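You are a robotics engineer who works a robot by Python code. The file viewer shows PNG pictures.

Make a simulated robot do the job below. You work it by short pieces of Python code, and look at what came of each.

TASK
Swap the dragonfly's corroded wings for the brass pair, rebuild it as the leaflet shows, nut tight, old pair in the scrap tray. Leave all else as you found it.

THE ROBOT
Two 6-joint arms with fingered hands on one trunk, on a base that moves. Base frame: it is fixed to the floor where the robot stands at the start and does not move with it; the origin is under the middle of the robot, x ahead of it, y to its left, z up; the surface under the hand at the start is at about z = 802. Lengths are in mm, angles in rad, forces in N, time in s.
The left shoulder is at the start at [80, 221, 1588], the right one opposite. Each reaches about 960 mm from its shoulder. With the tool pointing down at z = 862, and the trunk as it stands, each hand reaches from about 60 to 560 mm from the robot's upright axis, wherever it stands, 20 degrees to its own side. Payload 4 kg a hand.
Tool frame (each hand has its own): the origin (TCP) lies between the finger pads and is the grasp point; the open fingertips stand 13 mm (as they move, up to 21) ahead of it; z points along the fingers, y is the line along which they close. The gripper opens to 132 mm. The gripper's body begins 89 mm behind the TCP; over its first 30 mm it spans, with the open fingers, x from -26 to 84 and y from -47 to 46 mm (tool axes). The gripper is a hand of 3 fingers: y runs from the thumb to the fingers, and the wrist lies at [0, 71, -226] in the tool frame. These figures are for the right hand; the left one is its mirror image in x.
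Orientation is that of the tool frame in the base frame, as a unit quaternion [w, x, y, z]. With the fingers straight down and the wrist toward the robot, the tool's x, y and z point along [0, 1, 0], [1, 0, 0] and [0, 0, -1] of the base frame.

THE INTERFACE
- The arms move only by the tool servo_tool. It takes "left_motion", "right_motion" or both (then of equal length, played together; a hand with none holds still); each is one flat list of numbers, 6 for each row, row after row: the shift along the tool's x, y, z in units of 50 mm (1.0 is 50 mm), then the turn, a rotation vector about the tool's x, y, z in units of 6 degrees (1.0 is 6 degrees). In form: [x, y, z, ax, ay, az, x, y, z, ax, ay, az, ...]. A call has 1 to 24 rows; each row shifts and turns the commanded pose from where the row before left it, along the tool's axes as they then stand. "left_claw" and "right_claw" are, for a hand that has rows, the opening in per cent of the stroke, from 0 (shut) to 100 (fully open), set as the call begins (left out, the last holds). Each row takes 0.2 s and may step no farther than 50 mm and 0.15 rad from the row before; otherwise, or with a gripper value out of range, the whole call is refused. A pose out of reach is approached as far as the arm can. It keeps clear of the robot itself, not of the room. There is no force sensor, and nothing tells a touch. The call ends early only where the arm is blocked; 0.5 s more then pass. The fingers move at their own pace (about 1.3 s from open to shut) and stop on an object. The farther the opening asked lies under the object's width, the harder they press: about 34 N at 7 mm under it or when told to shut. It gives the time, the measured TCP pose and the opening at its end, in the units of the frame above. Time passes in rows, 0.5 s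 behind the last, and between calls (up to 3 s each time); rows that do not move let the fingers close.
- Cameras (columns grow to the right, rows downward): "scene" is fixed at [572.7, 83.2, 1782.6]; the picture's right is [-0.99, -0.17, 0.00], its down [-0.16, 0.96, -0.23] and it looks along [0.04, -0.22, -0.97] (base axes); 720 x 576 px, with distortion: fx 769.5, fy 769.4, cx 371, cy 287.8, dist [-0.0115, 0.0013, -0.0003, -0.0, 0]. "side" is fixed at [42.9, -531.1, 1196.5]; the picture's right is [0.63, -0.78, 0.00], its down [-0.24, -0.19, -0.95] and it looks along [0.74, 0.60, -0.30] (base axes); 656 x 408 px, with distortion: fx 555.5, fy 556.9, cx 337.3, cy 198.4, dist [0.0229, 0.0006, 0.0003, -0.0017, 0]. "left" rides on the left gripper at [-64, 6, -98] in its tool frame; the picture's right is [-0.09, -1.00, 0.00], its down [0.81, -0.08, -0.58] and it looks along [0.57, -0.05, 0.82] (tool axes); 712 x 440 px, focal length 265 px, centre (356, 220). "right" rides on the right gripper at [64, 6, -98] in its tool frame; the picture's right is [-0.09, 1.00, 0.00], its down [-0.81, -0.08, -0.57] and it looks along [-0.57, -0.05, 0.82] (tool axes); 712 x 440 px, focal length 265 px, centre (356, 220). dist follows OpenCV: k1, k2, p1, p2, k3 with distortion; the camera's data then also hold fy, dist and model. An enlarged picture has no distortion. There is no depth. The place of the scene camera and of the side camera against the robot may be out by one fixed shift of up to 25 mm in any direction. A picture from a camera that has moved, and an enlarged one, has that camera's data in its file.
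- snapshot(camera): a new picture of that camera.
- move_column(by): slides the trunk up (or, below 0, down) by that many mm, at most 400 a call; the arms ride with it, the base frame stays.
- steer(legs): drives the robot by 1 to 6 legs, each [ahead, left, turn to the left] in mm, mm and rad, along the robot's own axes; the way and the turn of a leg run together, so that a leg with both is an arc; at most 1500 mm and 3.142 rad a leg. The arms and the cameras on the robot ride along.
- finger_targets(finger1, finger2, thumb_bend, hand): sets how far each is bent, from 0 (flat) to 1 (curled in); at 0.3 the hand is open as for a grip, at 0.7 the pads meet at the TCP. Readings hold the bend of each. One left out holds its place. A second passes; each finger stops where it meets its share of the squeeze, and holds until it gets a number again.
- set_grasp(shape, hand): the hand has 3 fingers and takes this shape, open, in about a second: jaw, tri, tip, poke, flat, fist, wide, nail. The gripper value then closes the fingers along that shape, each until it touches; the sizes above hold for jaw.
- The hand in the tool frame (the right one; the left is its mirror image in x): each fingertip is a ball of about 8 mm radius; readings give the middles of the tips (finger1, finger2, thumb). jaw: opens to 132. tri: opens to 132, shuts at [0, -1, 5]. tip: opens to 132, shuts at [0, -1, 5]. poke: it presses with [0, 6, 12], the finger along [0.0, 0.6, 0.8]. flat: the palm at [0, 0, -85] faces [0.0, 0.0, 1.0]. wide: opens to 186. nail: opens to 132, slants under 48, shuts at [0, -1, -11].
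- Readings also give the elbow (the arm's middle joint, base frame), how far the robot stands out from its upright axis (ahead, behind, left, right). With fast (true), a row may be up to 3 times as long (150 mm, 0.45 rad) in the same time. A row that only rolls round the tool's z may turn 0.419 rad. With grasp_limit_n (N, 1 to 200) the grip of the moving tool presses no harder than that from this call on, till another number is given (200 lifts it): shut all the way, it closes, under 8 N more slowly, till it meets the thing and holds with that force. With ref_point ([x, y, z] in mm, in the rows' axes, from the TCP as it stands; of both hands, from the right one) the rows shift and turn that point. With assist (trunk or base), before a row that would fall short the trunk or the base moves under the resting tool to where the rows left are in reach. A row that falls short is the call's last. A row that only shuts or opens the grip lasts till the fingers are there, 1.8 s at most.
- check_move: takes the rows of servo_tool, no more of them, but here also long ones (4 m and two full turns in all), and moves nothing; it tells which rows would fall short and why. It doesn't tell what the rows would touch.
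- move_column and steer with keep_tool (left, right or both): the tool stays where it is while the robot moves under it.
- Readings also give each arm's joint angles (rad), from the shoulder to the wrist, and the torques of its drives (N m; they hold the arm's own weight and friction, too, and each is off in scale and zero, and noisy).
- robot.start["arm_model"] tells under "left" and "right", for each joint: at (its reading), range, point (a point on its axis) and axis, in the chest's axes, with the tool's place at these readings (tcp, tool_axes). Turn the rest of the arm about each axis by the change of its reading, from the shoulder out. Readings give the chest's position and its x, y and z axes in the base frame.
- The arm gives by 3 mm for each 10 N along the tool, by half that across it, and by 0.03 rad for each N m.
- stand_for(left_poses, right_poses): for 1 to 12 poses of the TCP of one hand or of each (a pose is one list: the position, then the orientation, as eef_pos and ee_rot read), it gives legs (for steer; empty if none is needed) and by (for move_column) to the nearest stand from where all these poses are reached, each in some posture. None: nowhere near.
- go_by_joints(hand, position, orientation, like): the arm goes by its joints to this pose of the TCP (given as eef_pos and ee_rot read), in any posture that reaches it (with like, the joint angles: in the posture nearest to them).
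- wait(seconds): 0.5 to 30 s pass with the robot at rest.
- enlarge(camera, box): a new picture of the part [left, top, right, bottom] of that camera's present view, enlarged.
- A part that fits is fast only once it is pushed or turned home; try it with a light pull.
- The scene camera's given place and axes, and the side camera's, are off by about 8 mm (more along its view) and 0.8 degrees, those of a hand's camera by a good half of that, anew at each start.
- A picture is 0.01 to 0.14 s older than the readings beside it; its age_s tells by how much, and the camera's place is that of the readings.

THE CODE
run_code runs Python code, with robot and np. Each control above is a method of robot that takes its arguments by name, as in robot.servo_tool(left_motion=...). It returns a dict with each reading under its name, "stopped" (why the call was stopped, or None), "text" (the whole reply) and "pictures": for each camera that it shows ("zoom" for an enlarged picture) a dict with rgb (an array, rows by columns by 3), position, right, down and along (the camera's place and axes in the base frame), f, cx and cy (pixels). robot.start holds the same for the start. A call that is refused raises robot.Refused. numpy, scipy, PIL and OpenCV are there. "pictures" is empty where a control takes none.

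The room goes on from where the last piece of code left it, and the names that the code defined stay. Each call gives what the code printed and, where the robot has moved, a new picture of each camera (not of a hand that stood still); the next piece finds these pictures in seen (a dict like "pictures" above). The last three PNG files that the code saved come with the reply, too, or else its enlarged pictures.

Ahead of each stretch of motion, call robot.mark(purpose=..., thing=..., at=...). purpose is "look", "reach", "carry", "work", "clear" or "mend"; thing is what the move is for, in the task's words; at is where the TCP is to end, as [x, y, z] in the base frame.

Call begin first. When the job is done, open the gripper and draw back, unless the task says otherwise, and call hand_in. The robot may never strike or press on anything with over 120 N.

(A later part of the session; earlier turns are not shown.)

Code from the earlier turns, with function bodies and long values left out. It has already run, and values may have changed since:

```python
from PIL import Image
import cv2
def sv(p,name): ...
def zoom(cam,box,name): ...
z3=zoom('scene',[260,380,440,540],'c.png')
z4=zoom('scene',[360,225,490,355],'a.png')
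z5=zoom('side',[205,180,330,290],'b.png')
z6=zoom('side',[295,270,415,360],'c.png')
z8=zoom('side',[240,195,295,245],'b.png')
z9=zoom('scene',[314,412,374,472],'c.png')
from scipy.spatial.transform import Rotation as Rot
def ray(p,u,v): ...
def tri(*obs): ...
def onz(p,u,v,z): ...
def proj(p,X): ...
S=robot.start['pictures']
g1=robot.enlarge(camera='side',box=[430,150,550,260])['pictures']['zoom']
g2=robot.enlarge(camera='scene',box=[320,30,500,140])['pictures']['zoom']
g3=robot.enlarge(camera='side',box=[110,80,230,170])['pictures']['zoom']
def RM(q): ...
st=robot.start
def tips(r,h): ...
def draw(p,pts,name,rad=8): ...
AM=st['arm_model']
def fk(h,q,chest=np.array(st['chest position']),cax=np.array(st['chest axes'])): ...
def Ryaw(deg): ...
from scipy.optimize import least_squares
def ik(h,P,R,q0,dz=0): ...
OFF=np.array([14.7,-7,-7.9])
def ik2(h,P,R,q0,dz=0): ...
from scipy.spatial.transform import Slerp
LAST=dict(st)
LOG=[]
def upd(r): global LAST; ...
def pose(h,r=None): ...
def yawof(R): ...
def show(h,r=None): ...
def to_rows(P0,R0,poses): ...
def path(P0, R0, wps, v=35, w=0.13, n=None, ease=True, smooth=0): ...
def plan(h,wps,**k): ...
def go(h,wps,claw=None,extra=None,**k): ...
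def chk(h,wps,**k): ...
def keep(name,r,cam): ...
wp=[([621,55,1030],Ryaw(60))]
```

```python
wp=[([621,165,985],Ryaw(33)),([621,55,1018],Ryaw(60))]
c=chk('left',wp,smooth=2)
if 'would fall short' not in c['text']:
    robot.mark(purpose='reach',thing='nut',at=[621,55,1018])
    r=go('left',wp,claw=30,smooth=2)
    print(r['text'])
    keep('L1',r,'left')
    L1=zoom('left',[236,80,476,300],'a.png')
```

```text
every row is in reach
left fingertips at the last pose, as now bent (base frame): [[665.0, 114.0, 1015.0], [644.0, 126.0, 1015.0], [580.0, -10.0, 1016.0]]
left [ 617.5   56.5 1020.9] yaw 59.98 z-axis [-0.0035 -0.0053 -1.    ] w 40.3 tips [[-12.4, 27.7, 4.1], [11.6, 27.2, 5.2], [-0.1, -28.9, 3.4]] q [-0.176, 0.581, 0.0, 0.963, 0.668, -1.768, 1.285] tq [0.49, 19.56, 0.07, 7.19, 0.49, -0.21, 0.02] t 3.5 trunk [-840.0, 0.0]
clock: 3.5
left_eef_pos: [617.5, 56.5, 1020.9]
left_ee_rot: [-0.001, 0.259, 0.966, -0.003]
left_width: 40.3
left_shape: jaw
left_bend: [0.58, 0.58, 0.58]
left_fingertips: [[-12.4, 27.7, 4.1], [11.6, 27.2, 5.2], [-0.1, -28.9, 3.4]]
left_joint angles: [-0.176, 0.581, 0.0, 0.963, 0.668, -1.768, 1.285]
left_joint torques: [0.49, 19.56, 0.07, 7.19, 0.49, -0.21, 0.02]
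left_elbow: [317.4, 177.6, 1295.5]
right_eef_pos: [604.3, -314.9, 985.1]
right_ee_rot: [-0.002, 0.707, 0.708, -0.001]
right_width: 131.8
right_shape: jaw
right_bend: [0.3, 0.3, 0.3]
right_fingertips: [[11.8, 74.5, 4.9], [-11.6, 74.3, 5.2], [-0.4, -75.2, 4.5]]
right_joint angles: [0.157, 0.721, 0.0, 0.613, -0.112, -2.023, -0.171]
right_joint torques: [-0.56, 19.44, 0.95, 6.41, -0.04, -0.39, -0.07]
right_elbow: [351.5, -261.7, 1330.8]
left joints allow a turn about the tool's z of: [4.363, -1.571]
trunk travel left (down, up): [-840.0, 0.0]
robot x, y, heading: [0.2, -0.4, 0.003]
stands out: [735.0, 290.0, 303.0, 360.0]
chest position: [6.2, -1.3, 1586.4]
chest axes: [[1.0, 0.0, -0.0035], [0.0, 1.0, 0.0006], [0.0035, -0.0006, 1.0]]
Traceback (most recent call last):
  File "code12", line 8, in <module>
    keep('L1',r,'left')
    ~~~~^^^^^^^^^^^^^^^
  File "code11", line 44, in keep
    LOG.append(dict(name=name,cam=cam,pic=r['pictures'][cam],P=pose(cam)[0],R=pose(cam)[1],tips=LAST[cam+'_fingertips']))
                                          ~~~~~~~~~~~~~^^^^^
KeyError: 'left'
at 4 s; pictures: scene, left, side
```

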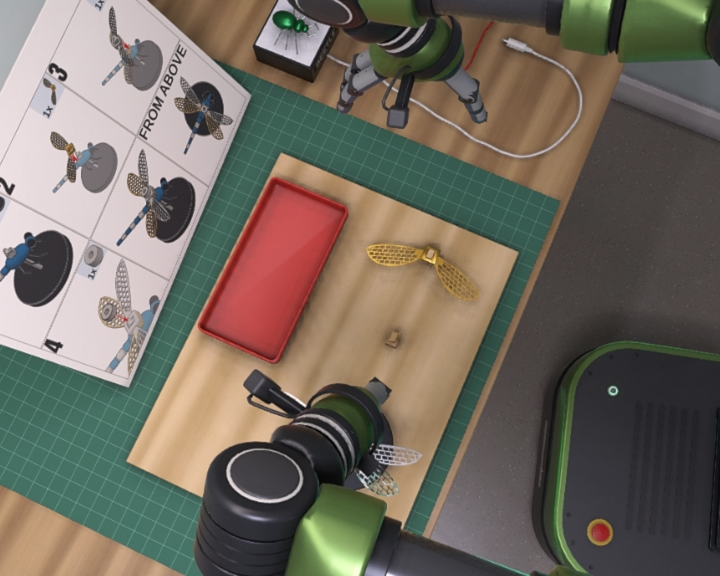

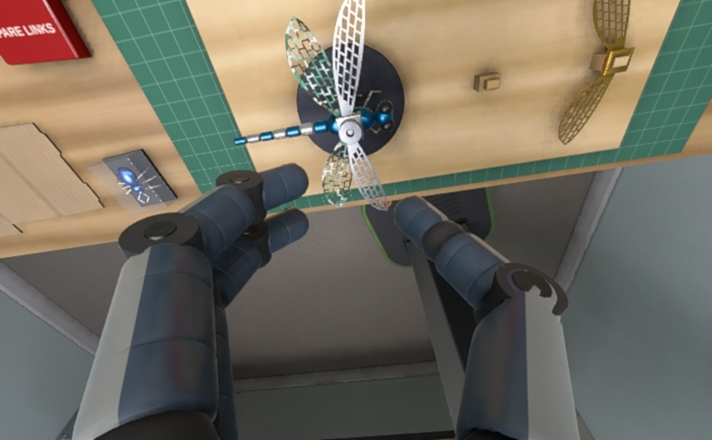

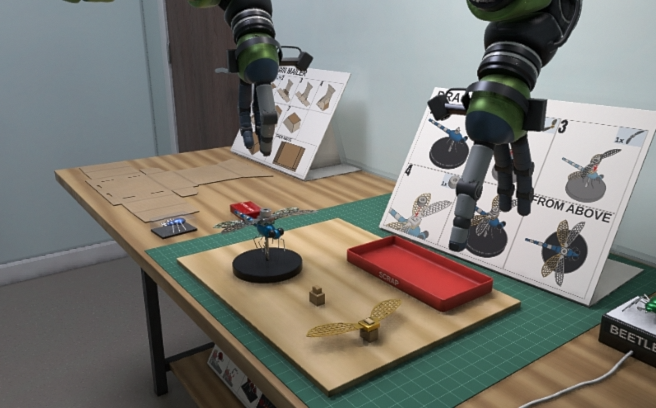

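```python
def snap(cam,name=None):
    r=robot.snapshot(camera=cam);upd(r);p=r['pictures'][cam]
    if name: sv(p,name)
    return p
def zoom(cam,box,name=None):
    r=robot.enlarge(camera=cam,box=box);upd(r)
    p=r['pictures']['zoom']
    if cam in('left','right'): p['P'],p['R']=pose(cam);p['tips']=np.array(LAST[cam+'_fingertips']);p['cam']=cam
    if name: sv(p,name)
    return p
r=robot.snapshot(camera='left');print(r.keys(),r['text'])
L1=zoom('left',[226,0,526,230],'a.png')
L1b=zoom('left',[460,0,660,160],'b.png')
S1=zoom('side',[200,70,330,170],'c.png')
show('left')
for p in (L1,):print({k:(v if k!='rgb' else v.shape) for k,v in p.items()})
print(L1['R'].T@(L1['position']-L1['P']))
```

```text
dict_keys(['stopped', 'text', 'taken', 'pictures']) taken
left [ 617.5   56.5 1020.9] yaw 59.98 z-axis [-0.0035 -0.0053 -1.    ] w 40.3 tips [[-12.4, 27.7, 4.1], [11.6, 27.2, 5.2], [-0.1, -28.9, 3.4]] q [-0.176, 0.581, 0.0, 0.963, 0.668, -1.768, 1.285] tq [0.49, 19.56, 0.07, 7.19, 0.49, -0.21, 0.02] t 3.5 trunk [-840.0, 0.0]
{'position': array([ 676.7,   31. , 1118.3]), 'right': array([-0.4161, -0.9094,  0.0054]), 'down': array([-0.7427,  0.3432,  0.575 ]), 'along': array([-0.5247,  0.2352, -0.8181]), 'f': 507.1, 'cx': 317.7, 'cy': 420.9, 'age_s': 0.048, 'rgb': (440, 712, 3), 'P': array([ 617.5,   56.5, 1020.9]), 'R': array([[-8.65869130e-01,  5.00258436e-01, -3.48513917e-03],
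       [ 5.00270433e-01,  8.65853134e-01, -5.27669666e-03],
       [ 3.77906657e-04, -6.31244083e-03, -9.99980005e-01]]), 'tips': array([[-12.4,  27.7,   4.1],
       [ 11.6,  27.2,   5.2],
       [ -0.1, -28.9,   3.4]]), 'cam': 'left'}
[-63.97954045   6.92121276 -97.46981696]
at 4 s; pictures: a.png, b.png, c.png
```

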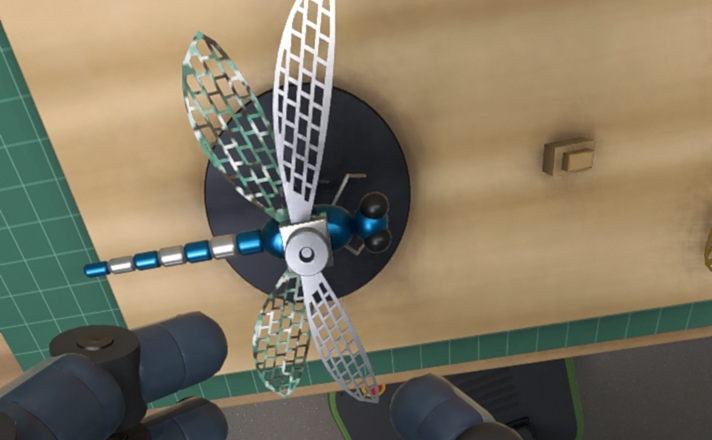

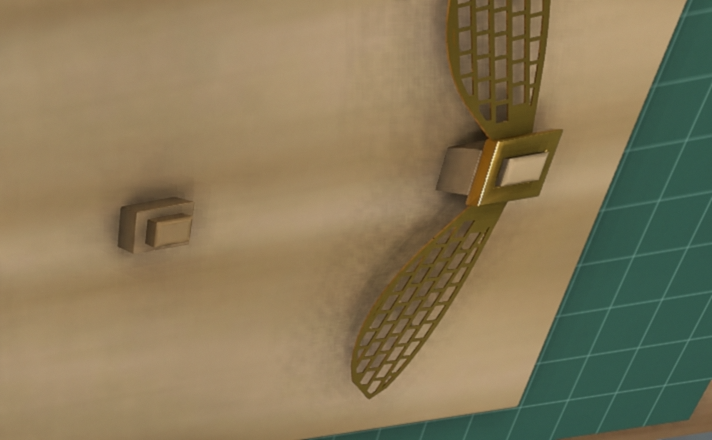

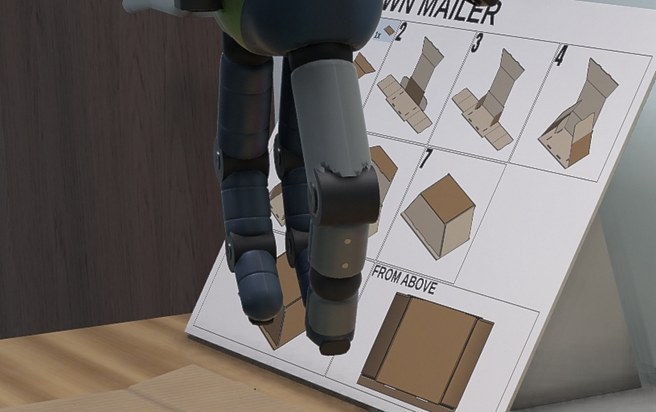

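```python
def camT(p): return np.array(p['position'],float),np.c_[p['right'],p['down'],p['along']]
CT={}
for h in('left','right'):
    P,R=pose(h,st);o,C=camT(st['pictures'][h]);CT[h]=(R.T@(o-P),R.T@C);print(h,CT[h][0].round(2),CT[h][1].T.round(4))
def tcp_from(p,h):
    o,C=camT(p);R=C@CT[h][1].T;return o-R@CT[h][0],R
print(tcp_from(L1,'left'))
for z in (908,912.5,917): print(onz(L1,307,253,z))
print('free peg',onz(L1b,170,231,839.3),'brass peg',onz(L1b,523,169,839.9))
print('tail',onz(L1,86,271,880.4))
for X in tips(LAST,'left'): print(proj(L1,X), 8*L1['f']/np.linalg.norm(X-L1['position']))
```

```text
left [-63.16   4.36 -98.2 ] [[-9.290e-02 -9.957e-01  4.000e-04]
 [ 8.152e-01 -7.620e-02 -5.740e-01]
 [ 5.715e-01 -5.300e-02  8.189e-01]]
right [ 62.89   7.71 -97.12] [[-9.340e-02  9.957e-01 -5.000e-04]
 [-8.146e-01 -7.670e-02 -5.750e-01]
 [-5.724e-01 -5.340e-02  8.183e-01]]
(array([ 619.44131731,   58.25077989, 1020.17163927]), array([[-8.66691315e-01,  4.98745525e-01, -3.48611599e-03],
       [ 4.98690733e-01,  8.66858107e-01, -4.75165492e-03],
       [ 6.66903640e-04, -5.80519364e-03, -1.00000101e+00]]))
[620.4  60.3 908. ]
[621.6  59.7 912.5]
[622.8  59.1 917. ]
free peg [586.8 -71.7 839.3] brass peg [ 557.3 -180.4  839.9]
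tail [649.1 162.9 880.4]
[201.82667733 339.47843044] 35.034128438911566
[208.152794   425.16247688] 31.425797960138702
[442.16011214 408.05757884] 32.54463473665927
at 4 s; pictures: none, as the robot has not moved
```

```python
pr=snap('right');print(pr['position'],st['pictures']['right']['position'],pr['along'],st['pictures']['right']['along'])
pl=snap('left');print(pl['position'],L1['position'],seen['left']['position'])
L1full=pl
robot.mark(purpose='reach',thing='nut',at=[619,57,955])
r=upd(robot.move_column(by=-65));show('left');show('right')
L2=zoom('left',[246,60,466,260],'a.png')
L2full=snap('left')
S2=zoom('side',[215,140,325,250],'b.png')
print(L2['position'],L2['R'].T@(L2['position']-L2['P']))
```

```text
[ 612.2 -250.9 1083.4] [ 612.9 -251.4 1082.5] [-0.0549 -0.5722 -0.8182] [-0.0549 -0.5725 -0.8181]
[ 676.7   31.  1118.3] [ 676.7   31.  1118.3] [ 676.7   31.  1118.3]
left [616.5  55.8 955.5] yaw 59.98 z-axis [-0.0035 -0.0053 -1.    ] w 40.3 tips [[-12.4, 27.7, 4.1], [11.6, 27.2, 5.2], [-0.1, -28.9, 3.4]] q [-0.178, 0.578, 0.0, 0.969, 0.668, -1.768, 1.285] tq [0.53, 20.41, 0.05, 6.94, 0.4, -0.04, -0.08] t 5.0 trunk [-775.0, 65.0]
right [ 602.7 -316.5  921.2] yaw 0.08 z-axis [-0.0042  0.0014 -1.    ] w 131.8 tips [[11.8, 74.5, 4.9], [-11.6, 74.3, 5.2], [-0.4, -75.2, 4.5]] q [0.157, 0.716, 0.0, 0.621, -0.112, -2.026, -0.171] tq [-0.43, 19.81, 0.43, 5.9, -0.09, -0.29, -0.04] t 5.0 trunk [-775.0, 65.0]
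[ 676.3   30.  1053.6] [-64.64887853   6.95719317 -98.17031103]
at 5 s; pictures: scene, right, left, side, a.png, b.png
```

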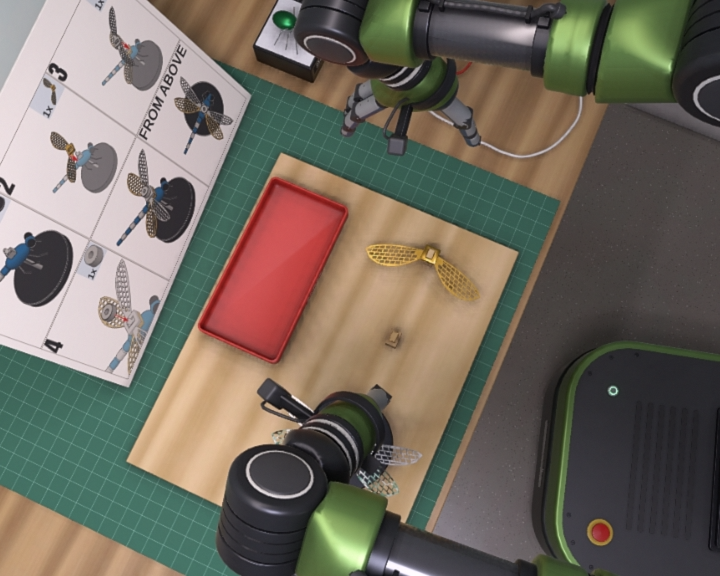

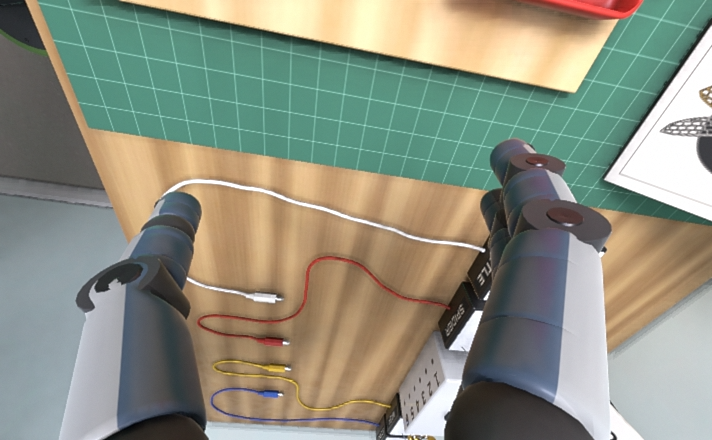

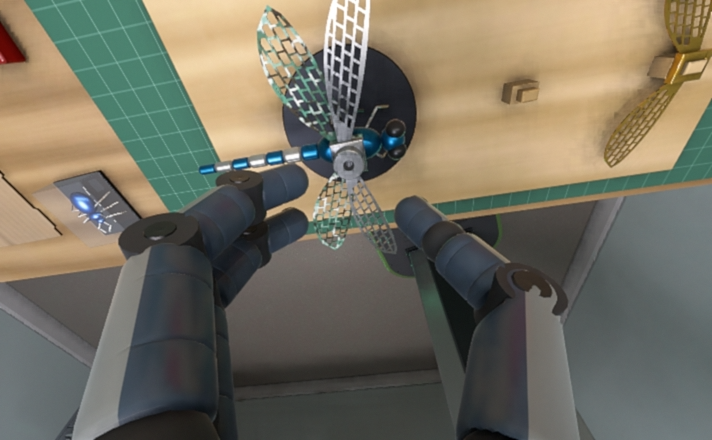

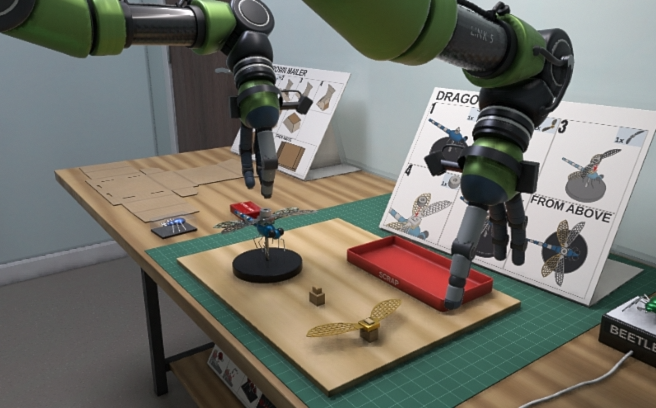

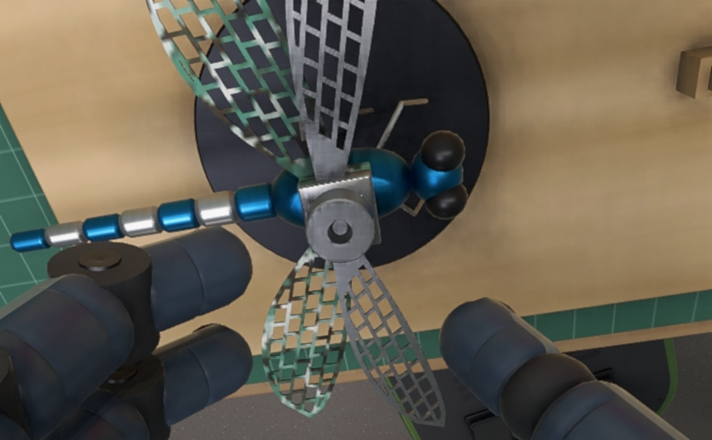

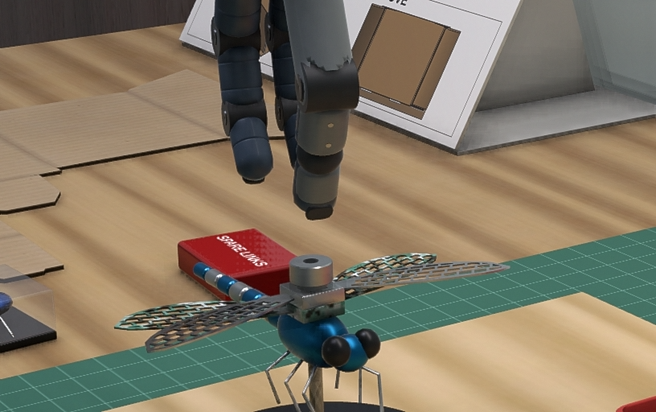

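```python
CN={'left':(np.array([-64,6,-98.]),CT['left'][1]),'right':(np.array([64,6,-98.]),CT['right'][1])}
def tcam(p,h,do=np.zeros(3),dr=np.zeros(3)):
    # camera of picture p, expressed in the tool frame
    o,C=CN[h];C=Rot.from_rotvec(dr).as_matrix()@C
    return dict(position=o+do,right=C[:,0],down=C[:,1],along=C[:,2],f=p['f'],cx=p['cx'],cy=p['cy'],rgb=p['rgb'])
def sph_outline(c,X,rad=8,n=60):
    d=np.array(X)-c['position'];D=np.linalg.norm(d);d=d/D
    a=np.cross(d,[0,1,0.]);a/=np.linalg.norm(a);b=np.cross(d,a);s=rad/D;k=np.sqrt(1-s*s)
    return np.array([proj(c,c['position']+100*(k*d+s*(np.cos(t)*a+np.sin(t)*b))) for t in np.linspace(0,2*np.pi,n)])
def drawT(c,pts,name,sc=1,rad=8):
    im=cv2.resize(c['rgb'],None,fx=sc,fy=sc,interpolation=cv2.INTER_CUBIC)
    for X in pts: cv2.polylines(im,[((sph_outline(c,X,rad)+.5)*sc).astype(np.int32)],True,(255,255,0),1)
    Image.fromarray(im).save(name)
LF=zoom('left',[250,150,460,260])
drawT(tcam(LF,'left'),LF['tips'],'a.png',1.5)
drawT(tcam(st['pictures']['left'],'left'),st['left_fingertips'],'b.png',2)
S3=zoom('side',[240,160,300,225],'c.png')
```

```text
at 5 s; pictures: a.png, b.png, c.png
```

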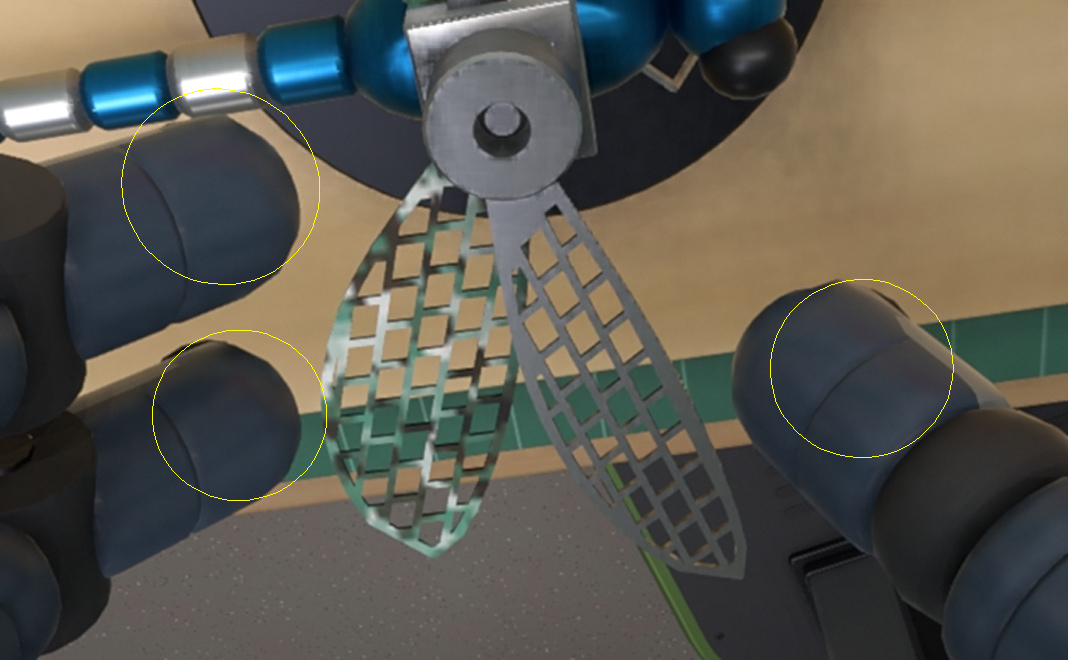

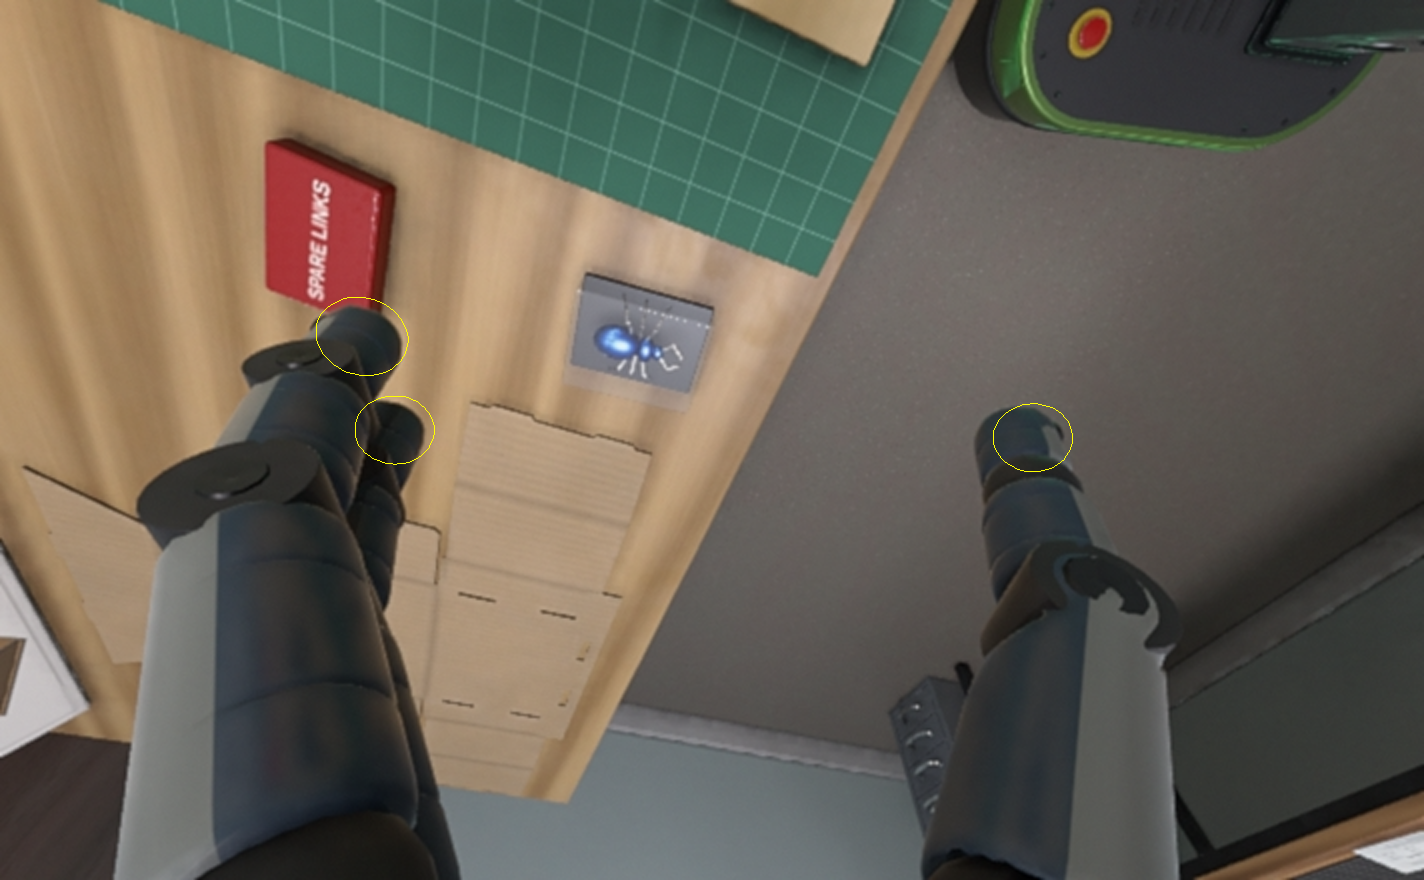

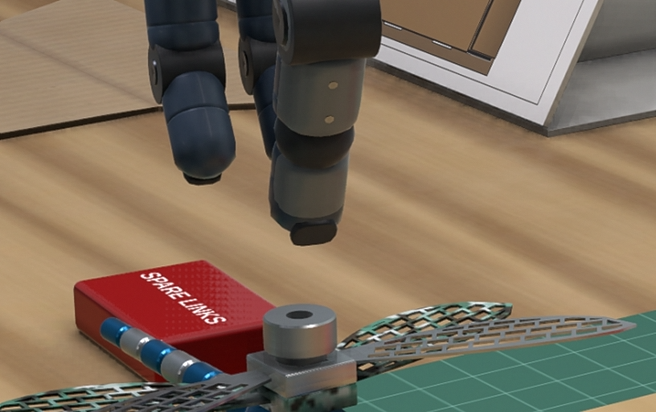

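```python
POSES={}   # id -> (hand,P,R)
def addpose(pid,h,p):
    P,R=p['P'],p['R'];o,C=camT(p);P2=o-R@CN[h][0];POSES[pid]=(h,(P+P2)/2,R)
addpose('L1','left',L1);addpose('L2','left',L2)
POSES['R0']=('right',(pose('right',st)[0]+st['pictures']['right']['position']-pose('right',st)[1]@CN['right'][0])/2,pose('right',st)[1])
POSES['L0']=('left',(pose('left',st)[0]+st['pictures']['left']['position']-pose('left',st)[1]@CN['left'][0])/2,pose('left',st)[1])
OBS=[] # (pic, camname, poseid, point, u,v,sigma); point is a name or (poseid, tool xyz)
def ob(p,cam,pid,d,s=1.5):
    for k,(u,v) in (d.items() if isinstance(d,dict) else d): OBS.append((p,cam,pid,k,u,v,s))
def s15(u,v): return ((u+.5)/1.5-.5,(v+.5)/1.5-.5)
ob(z9,'scene',None,dict(nut=(353,283),hFR=(472,241),hFL=(317,172),hBR=(403,402),eyeR=(534,68)),2)
ob(z8,'side',None,dict(nut=(311,121),hFR=(296,198),hFL=(385,181),hBR=(243,172),eyeR=(366,317),eyeL=(436,300)),2)
ob(z3,'scene',None,dict(sR=(620,271),sL=(119,44),oR=(536,406),oL=(79,196),eyeL=(359,123)),2)
ob(z5,'side',None,dict(sR=(156,198),sL=(518,116),oR=(123,178),oL=(445,105)),2.5)
ob(z4,'scene',None,dict(peg=(221,496),bpeg=(383,127),bR=(603,321),bL=(97,105)),2)
ob(z6,'side',None,dict(peg=(153,76),bpeg=(393,232),bR=(104,303),bL=(541,137)),2)
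ob(L1,'left','L1',dict(nut=(307,253.5),sR=(377,402),oR=(286,398),oL=(199,32),peg=(579,160),eyeL=(374,206)))
ob(L1b,'left','L1',dict(peg=(170,231),bpeg=(523,169),bR=(368,398)))
ob(L2,'left','L2',dict(nut=(340,232),sR=(444,426),oR=(311,417),eyeL=(442,152)))
ob(LF,'left','L2',dict(nut=s15(502,130),sR=s15(742,578),oR=s15(436,557),hFL=s15(575,0),hFR=s15(596,155)))
ob(L2full,'left','L2',dict(peg=(529,96),bR=(610,166),oL=(268,6)),1.2)
tl=LF['tips']
ob(LF,'left','L2',[(('L2',tl[0]),s15(207,208)),(('L2',tl[1]),s15(218,424)),(('L2',tl[2]),s15(832,378))],3)
ob(S3,'side',None,[(('L2',tl[1]),(203,146)),(('L2',tl[2]),(308,199))],4)
tr=np.array(st['right_fingertips']);tl0=np.array(st['left_fingertips'])
ob(g1,'side',None,[(('R0',tr[2]),(207,351)),(('R0',tr[0]),(383,208)),(('R0',tr[1]),(452,222))],4)
ob(g2,'scene',None,[(('R0',tr[2]),(635,418)),(('R0',tr[0]),(98,378))],4)
ob(g3,'side',None,[(('L0',tl0[2]),(163,343)),(('L0',tl0[0]),(508,285))],4)
REL=[('L1','L2',np.array([0,0,-65.]),0.3)]
def BA(verbose=True):
    global CAL,PT,PZ
    cams=['scene','side','left','right'];names=sorted({o[3] for o in OBS if isinstance(o[3],str)});pids=list(POSES)
    def unpack(x):
        cal={c:(x[6*i:6*i+3],x[6*i+3:6*i+6]/100) for i,c in enumerate(cams)};k=24
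        sh=x[k:k+3];k+=3
        pz={}
        for p in pids:
            pz[p]=(POSES[p][1]+x[k:k+3],Rot.from_rotvec(x[k+3:k+6]/100).as_matrix()@POSES[p][2]);k+=6
        pt={n:x[k+3*i:k+3*i+3] for i,n in enumerate(names)}
        return cal,sh,pz,pt
    def res(x):
        cal,sh,pz,pt=unpack(x);r=[]
        cc={c:Rot.from_rotvec(cal[c][1]).as_matrix() for c in cams}
        for p,cam,pid,k,u,v,s in OBS:
            X=pt[k] if isinstance(k,str) else pz[k[0]][0]+pz[k[0]][1]@k[1]
            if pid is None: o,C=camT(p);o=o+cal[cam][0]+sh;C=cc[cam]@C
            else: P,R=pz[pid];o=P+R@(CN[cam][0]+cal[cam][0]);C=R@cc[cam]@CN[cam][1]
            d=C.T@(X-o);r+=[(p['cx']+p['f']*d[0]/d[2]-u)/s,(p['cy']+p['f']*d[1]/d[2]-v)/s]
        for i,c in enumerate(cams): r+=list(x[6*i:6*i+3]/(6 if i<2 else 3))+list(x[6*i+3:6*i+6]/(1.0 if i<2 else .55))
        r+=list(sh/15)
        for i in range(len(pids)): r+=list(x[27+6*i:30+6*i]/.6)+list(x[30+6*i:33+6*i]/.15)
        for a,b,d,s in REL: r+=list((pz[b][0]-pz[a][0]-d)/s)+list(Rot.from_matrix(pz[b][1]@pz[a][1].T).as_rotvec()/.0007)
        return np.array(r)
    x0=np.zeros(27+6*len(pids)+3*len(names))
    for i,n in enumerate(names):
        x0[27+6*len(pids)+3*i:][:3]=PT[n] if 'PT' in globals() and n in PT else tri(*[(o[0],o[4],o[5]) for o in OBS if isinstance(o[3],str) and o[3]==n])[0]
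    s=least_squares(res,x0,loss='soft_l1',f_scale=2);cal,sh,PZ,PT=unpack(s.x)
    CAL={c:(cal[c][0]+(sh if c in('scene','side') else 0),cal[c][1]) for c in cams}
    r=res(s.x)
    if verbose:
        for c in cams: print(c,CAL[c][0].round(2),np.degrees(CAL[c][1]).round(2))
        for n in names: print(n,PT[n].round(1),end='; ')
        print();print({p:PZ[p][0].round(1) for p in pids})
        print('rms',np.sqrt(np.mean(r[:2*len(OBS)]**2)),[(o[1],o[2],o[3] if isinstance(o[3],str) else o[3][0],r[2*i:2*i+2].round(1)) for i,o in enumerate(OBS) if np.abs(r[2*i:2*i+2]).max()>1.8])
BA()
print('nut in tool',PZ['L2'][1].T@(PT['nut']-PZ['L2'][0]))
```

```text
scene [  8.23 -12.63 -11.3 ] [ 0.47 -0.5  -0.28]
side [  5.05 -13.51  -4.67] [-0.08 -0.21 -0.19]
left [-2.03 -0.95 -2.35] [ 0.3  -0.39 -0.31]
right [-0. -0. -0.] [ 0. -0. -0.]
bL [ 639.  -187.1  830.1]; bR [ 488.4 -147.1  830. ]; bpeg [ 557.2 -191.5  836.6]; eyeL [621.9  23.8 884.4]; eyeR [607.2  27.3 884.6]; hBR [615.4  67.8 901.8]; hFL [629.4  43.7 901.6]; hFR [610.6  48.7 902.1]; nut [622.7  55.8 912.8]; oL [704.3  60.1 893.1]; oR [553.7 100.3 892.8]; peg [587.  -79.7 836.3]; sL [699.5  12.7 899.6]; sR [534.9  56.2 899.5]; 
{'L1': array([ 617.7,   56.5, 1020.7]), 'L2': array([617.3,  56.4, 955.8]), 'R0': array([ 605.7, -314.9,  984.8]), 'L0': array([618.8, 280.5, 985.4])}
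rms 0.41255504297668205 []
nut in tool [-4.99656107  2.43502138 42.96013666]
at 5 s; pictures: none, as the robot has not moved
```

```python
def gof(h,P0,wps,claw=None,extra=None,R0=None,hold=0,**k):
    R0=pose(h)[1] if R0 is None else R0;P0=np.array(P0,float)
    rows=to_rows(P0,R0,path(P0,R0,wps,**k))+[0.]*6*hold;a={h+'_motion':rows}
    if claw is not None: a[h+'_claw']=claw
    if extra: a.update(extra)
    r=upd(robot.servo_tool(**a));show(h);return r
def ccam(p,cam=None):
    # calibrated camera in base frame (fixed cams) 
    o,C=camT(p);C=Rot.from_rotvec(CAL[cam][1]).as_matrix()@C
    return dict(position=o+CAL[cam][0],right=C[:,0],down=C[:,1],along=C[:,2],f=p['f'],cx=p['cx'],cy=p['cy'],rgb=p['rgb'])
def hcam(p): return tcam(p,p['cam'],*CAL[p['cam']])
NUT=PT['nut'].copy();Rg=Ryaw(60)
tgt=NUT-2.3*Rg[:,1]+[0,0,3.0]
robot.mark(purpose='reach',thing='nut',at=tgt.round(1).tolist())
r=gof('left',PZ['L2'][0],[(tgt+[0,0,18],Rg),(tgt,Rg)],claw=21,v=9,smooth=1)
L3=zoom('left',[280,150,430,260],'a.png')
S4=zoom('side',[240,185,300,235],'b.png')
```

```text
left [621.5  53.6 915.6] yaw 60.20 z-axis [ 0.0014 -0.0024 -1.    ] w 27.0 tips [[-11.6, 21.0, 4.6], [12.0, 20.7, 4.9], [0.0, -22.9, 4.0]] q [-0.182, 0.63, 0.0, 0.761, 0.653, -1.639, 1.189] tq [0.14, 20.37, 0.35, 6.34, 0.39, -0.09, -0.06] t 6.8 trunk [-775.0, 65.0]
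at 7 s; pictures: scene, left, side, a.png, b.png
```

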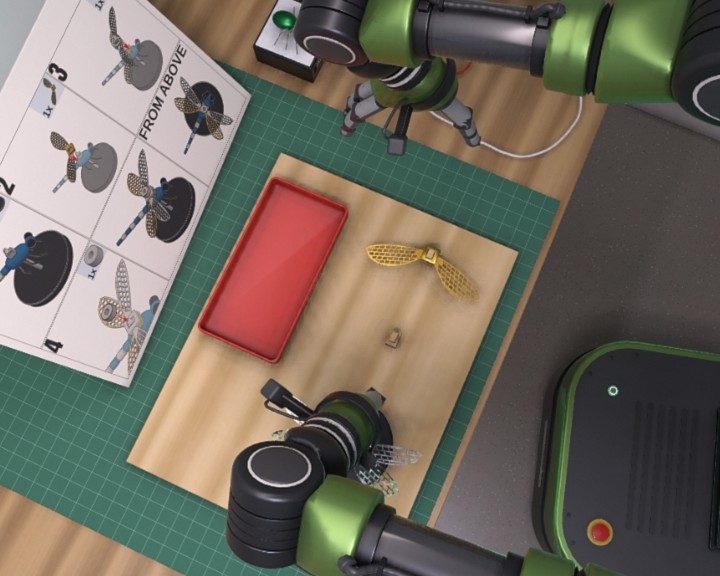

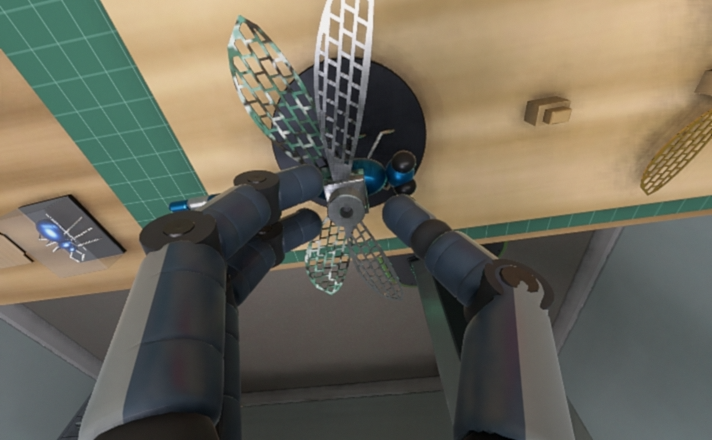

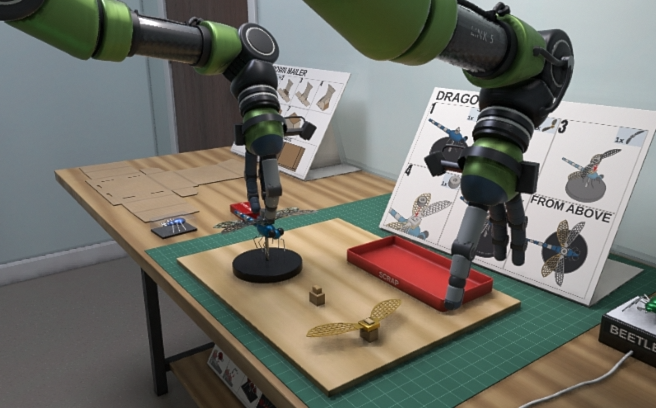

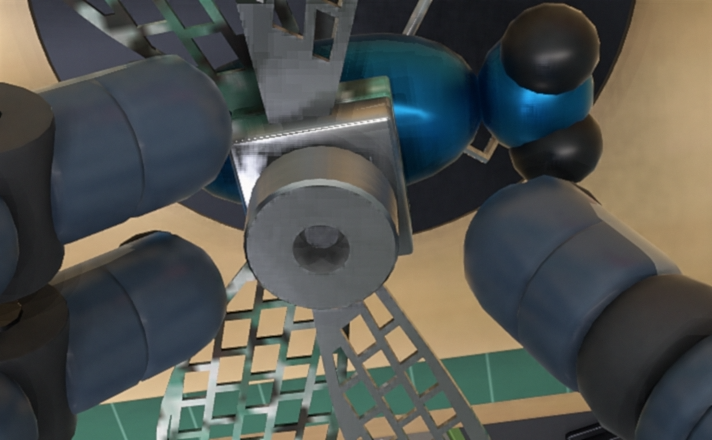

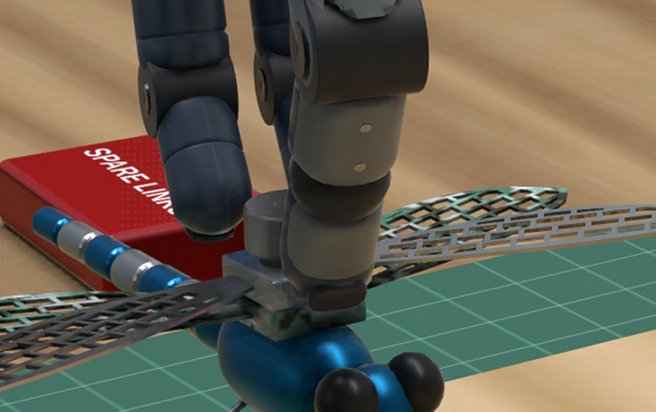

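```python
addpose('L3','left',L3)
ob(L3,'left','L3',dict(nut=(321,247),hFL=(388,116),hFR=(412,252),eyeL=(550,48)),2)
L3f=snap('left')
ob(L3f,'left','L3',dict(oL=(238,15),oR=(331,295),sR=(400,298),peg=(557,115),bR=(645,194)),1.)
BA()
print('nut in tool',PZ['L3'][1].T@(PT['nut']-PZ['L3'][0]))
c=ccam(S4,'side');T=PZ['L3'][0]+L3['tips']@PZ['L3'][1].T
drawT(c,T,'a.png',1.5);drawT(hcam(L3),L3['tips'],'b.png',1.5)
print(T)
```

```text
scene [  6.18 -13.31 -11.04] [ 0.52 -0.65 -0.27]
side [  3.96 -13.79  -6.34] [-0.05 -0.37 -0.21]
left [-1.87 -0.89 -2.26] [ 0.34 -0.43 -0.29]
right [-0. -0. -0.] [ 0. -0. -0.]
bL [ 639.4 -187.   830. ]; bR [ 488.8 -147.1  829.4]; bpeg [ 557.5 -191.4  836.3]; eyeL [622.   23.7 884.6]; eyeR [607.4  27.4 884.6]; hBR [615.6  67.9 901.8]; hFL [629.6  43.8 901.7]; hFR [610.9  48.8 902.1]; nut [622.8  55.8 912.9]; oL [704.6  60.4 893.9]; oR [554.  100.4 892.8]; peg [587.6 -79.5 835.8]; sL [699.7  12.8 899.8]; sR [535.   56.5 898.9]; 
{'L1': array([ 617.9,   56.7, 1020.6]), 'L2': array([617.4,  56.6, 955.7]), 'R0': array([ 605.7, -314.9,  984.8]), 'L0': array([618.8, 280.6, 985.5]), 'L3': array([621.9,  53.4, 915.5])}
rms 0.5244111936332293 [('left', 'L3', 'sR', array([1.3, 1.9]))]
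nut in tool [0.44986718 2.63062627 2.54278844]
[[642.40521579  65.77745333 910.82374483]
 [621.78505518  77.25923347 910.48066905]
 [610.49891527  33.47253737 911.53816154]]
at 7 s; pictures: a.png, b.png
```

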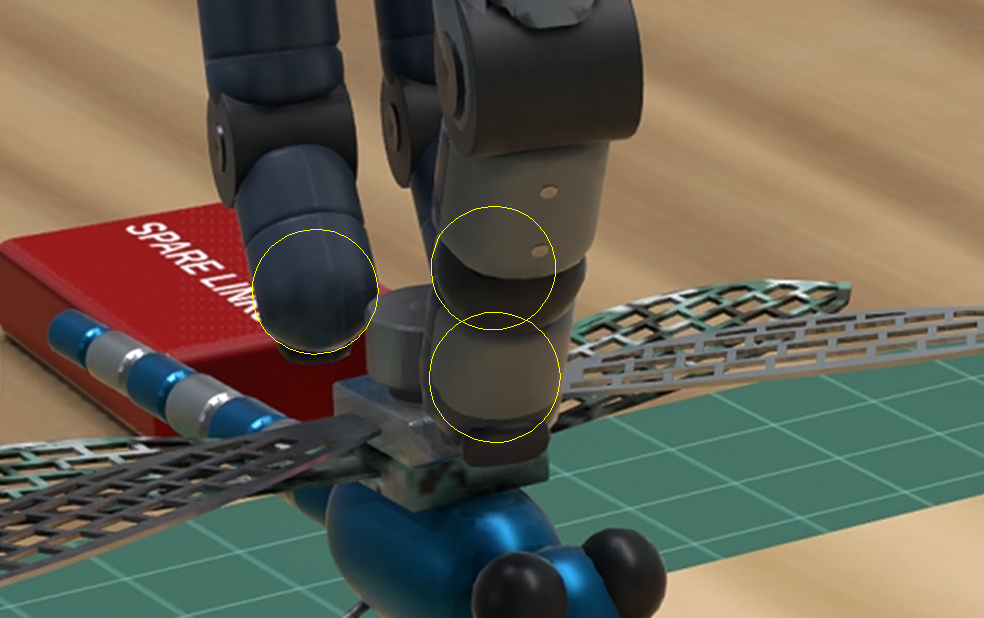

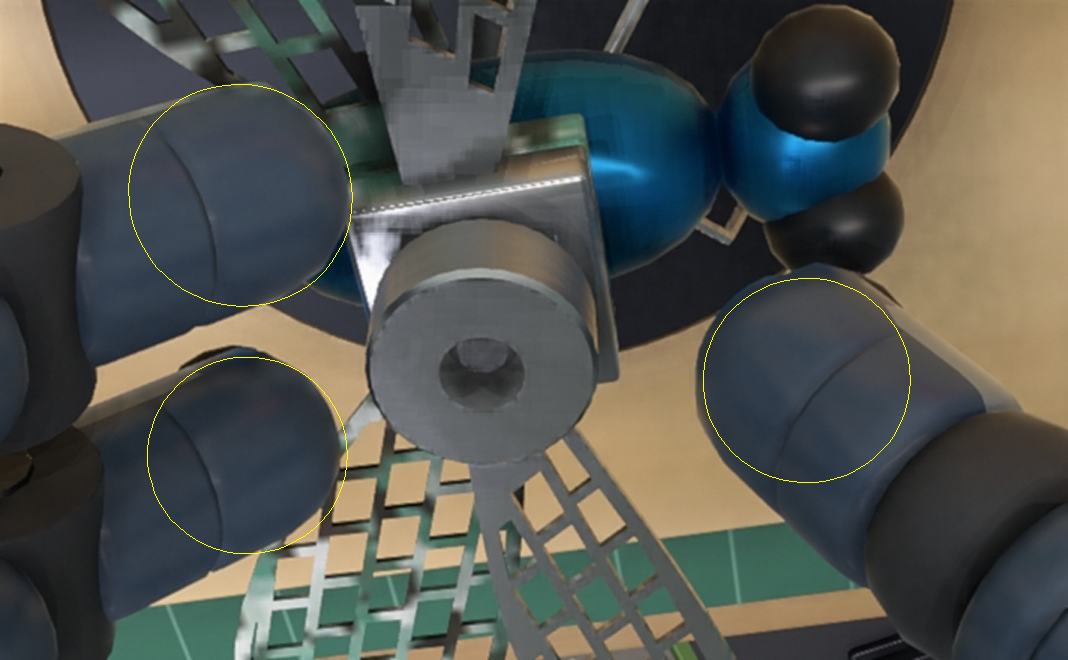

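```python
robot.mark(purpose='work',thing='nut',at=tgt.round(1).tolist())
r=upd(robot.servo_tool(left_motion=[0.]*6,left_claw=0));show('left')
L4=zoom('left',[280,150,430,260],'a.png')
S5=zoom('side',[240,185,300,235],'b.png')
C5=zoom('scene',[260,380,440,540],'c.png')
```

```text
left [622.8  54.2 914.6] yaw 59.98 z-axis [ 0.0026  0.0097 -1.    ] w 8.0 tips [[-11.6, 8.6, 5.3], [11.9, 12.2, 4.8], [0.2, -12.3, 3.3]] q [-0.187, 0.634, 0.0, 0.754, 0.642, -1.635, 1.192] tq [0.09, 20.05, 0.08, 6.71, 0.47, -0.65, 0.25] t 8.3 trunk [-775.0, 65.0]
at 8 s; pictures: scene, left, side, a.png, b.png, c.png
```

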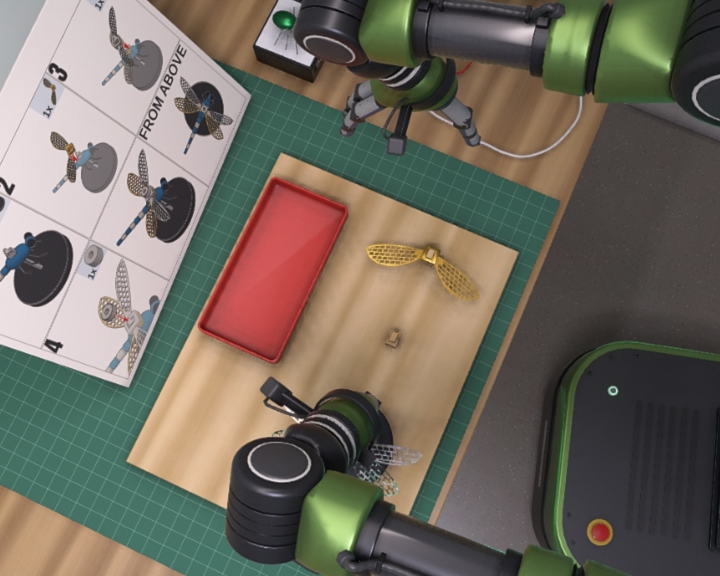

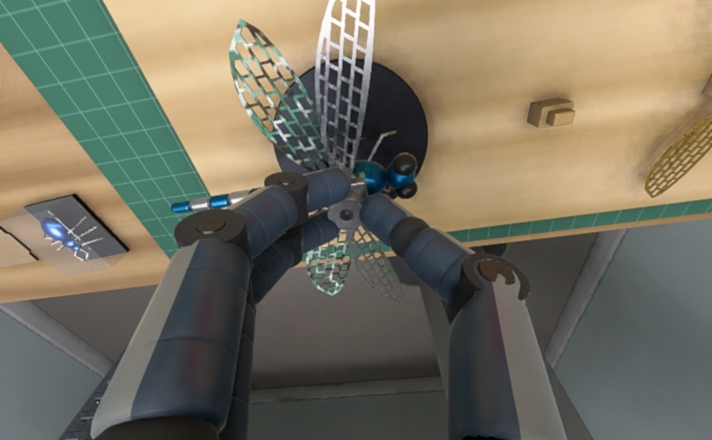

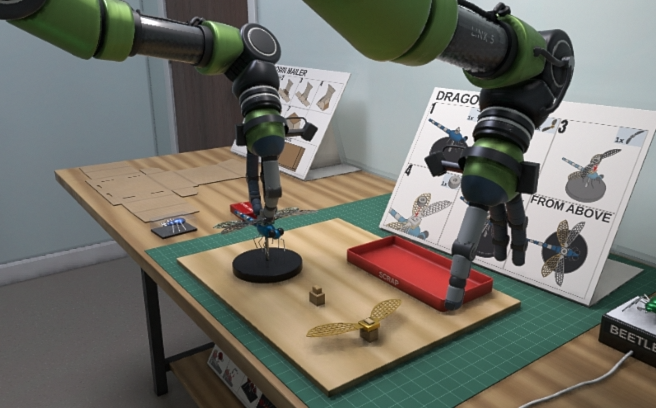

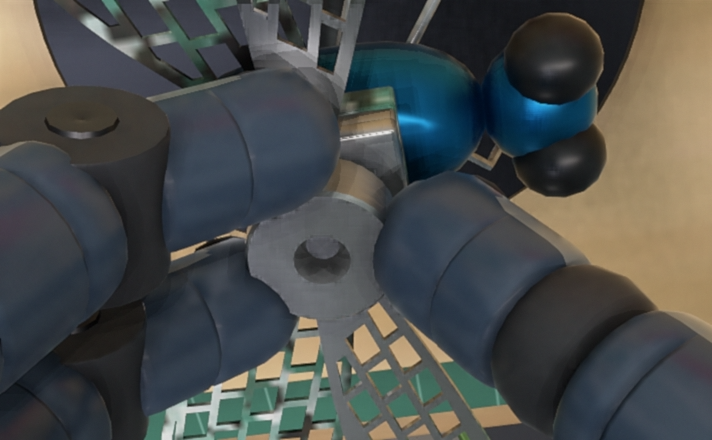

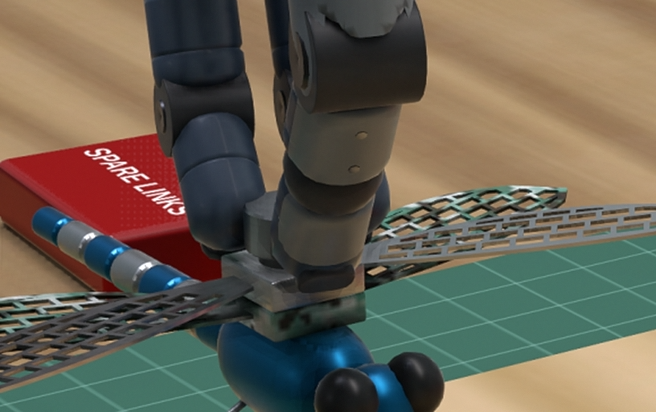

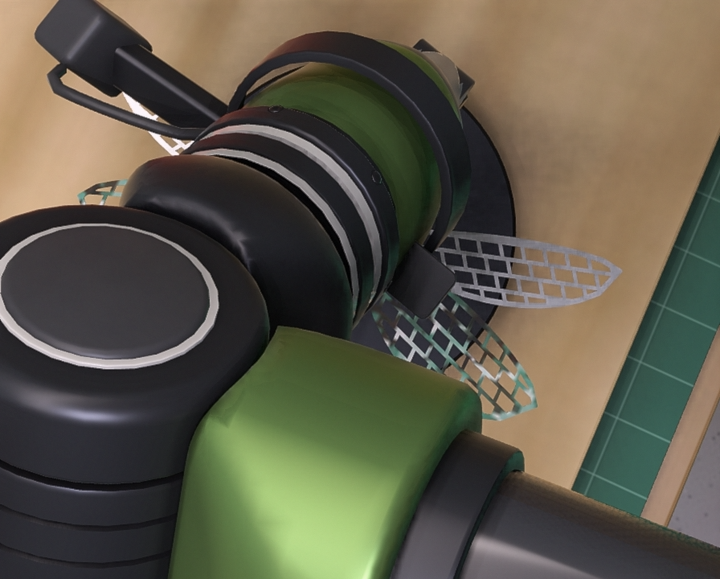

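```python
def turn(h,deg,ref,rise=0,step=8,claw=None,extra=None,hold=0):
    n=int(np.ceil(abs(deg)/step));wt=np.ones(n)
    rows=[]
    for w_ in wt/wt.sum(): rows+=[0,0,-rise*w_/50,0,0,-deg*w_/6]
    a={h+'_motion':[float(x) for x in rows]+[0.]*6*hold,'ref_point':[float(x) for x in ref]}
    if claw is not None: a[h+'_claw']=claw
    if extra: a.update(extra)
    r=upd(robot.servo_tool(**a));show(h);return r
REF=[0.45,2.6,0]
r=turn('left',20,REF,rise=0.05,step=5)
L5=zoom('left',[280,150,430,260],'a.png')
S6=zoom('side',[240,185,300,235],'b.png')
C6=zoom('scene',[260,380,440,540],'c.png')
```

```text
left [624.6  53.6 916.2] yaw 79.68 z-axis [ 0.0072  0.0134 -0.9999] w 6.0 tips [[-11.8, -8.5, -2.6], [11.3, 16.1, 6.5], [0.3, -9.5, 2.0]] q [-0.18, 0.538, 0.0, 0.925, 0.688, -1.482, 1.494] tq [0.26, 16.58, 0.29, 5.77, 0.41, 0.03, 0.21] t 9.7 trunk [-775.0, 65.0]
at 10 s; pictures: scene, left, side, a.png, b.png, c.png
```

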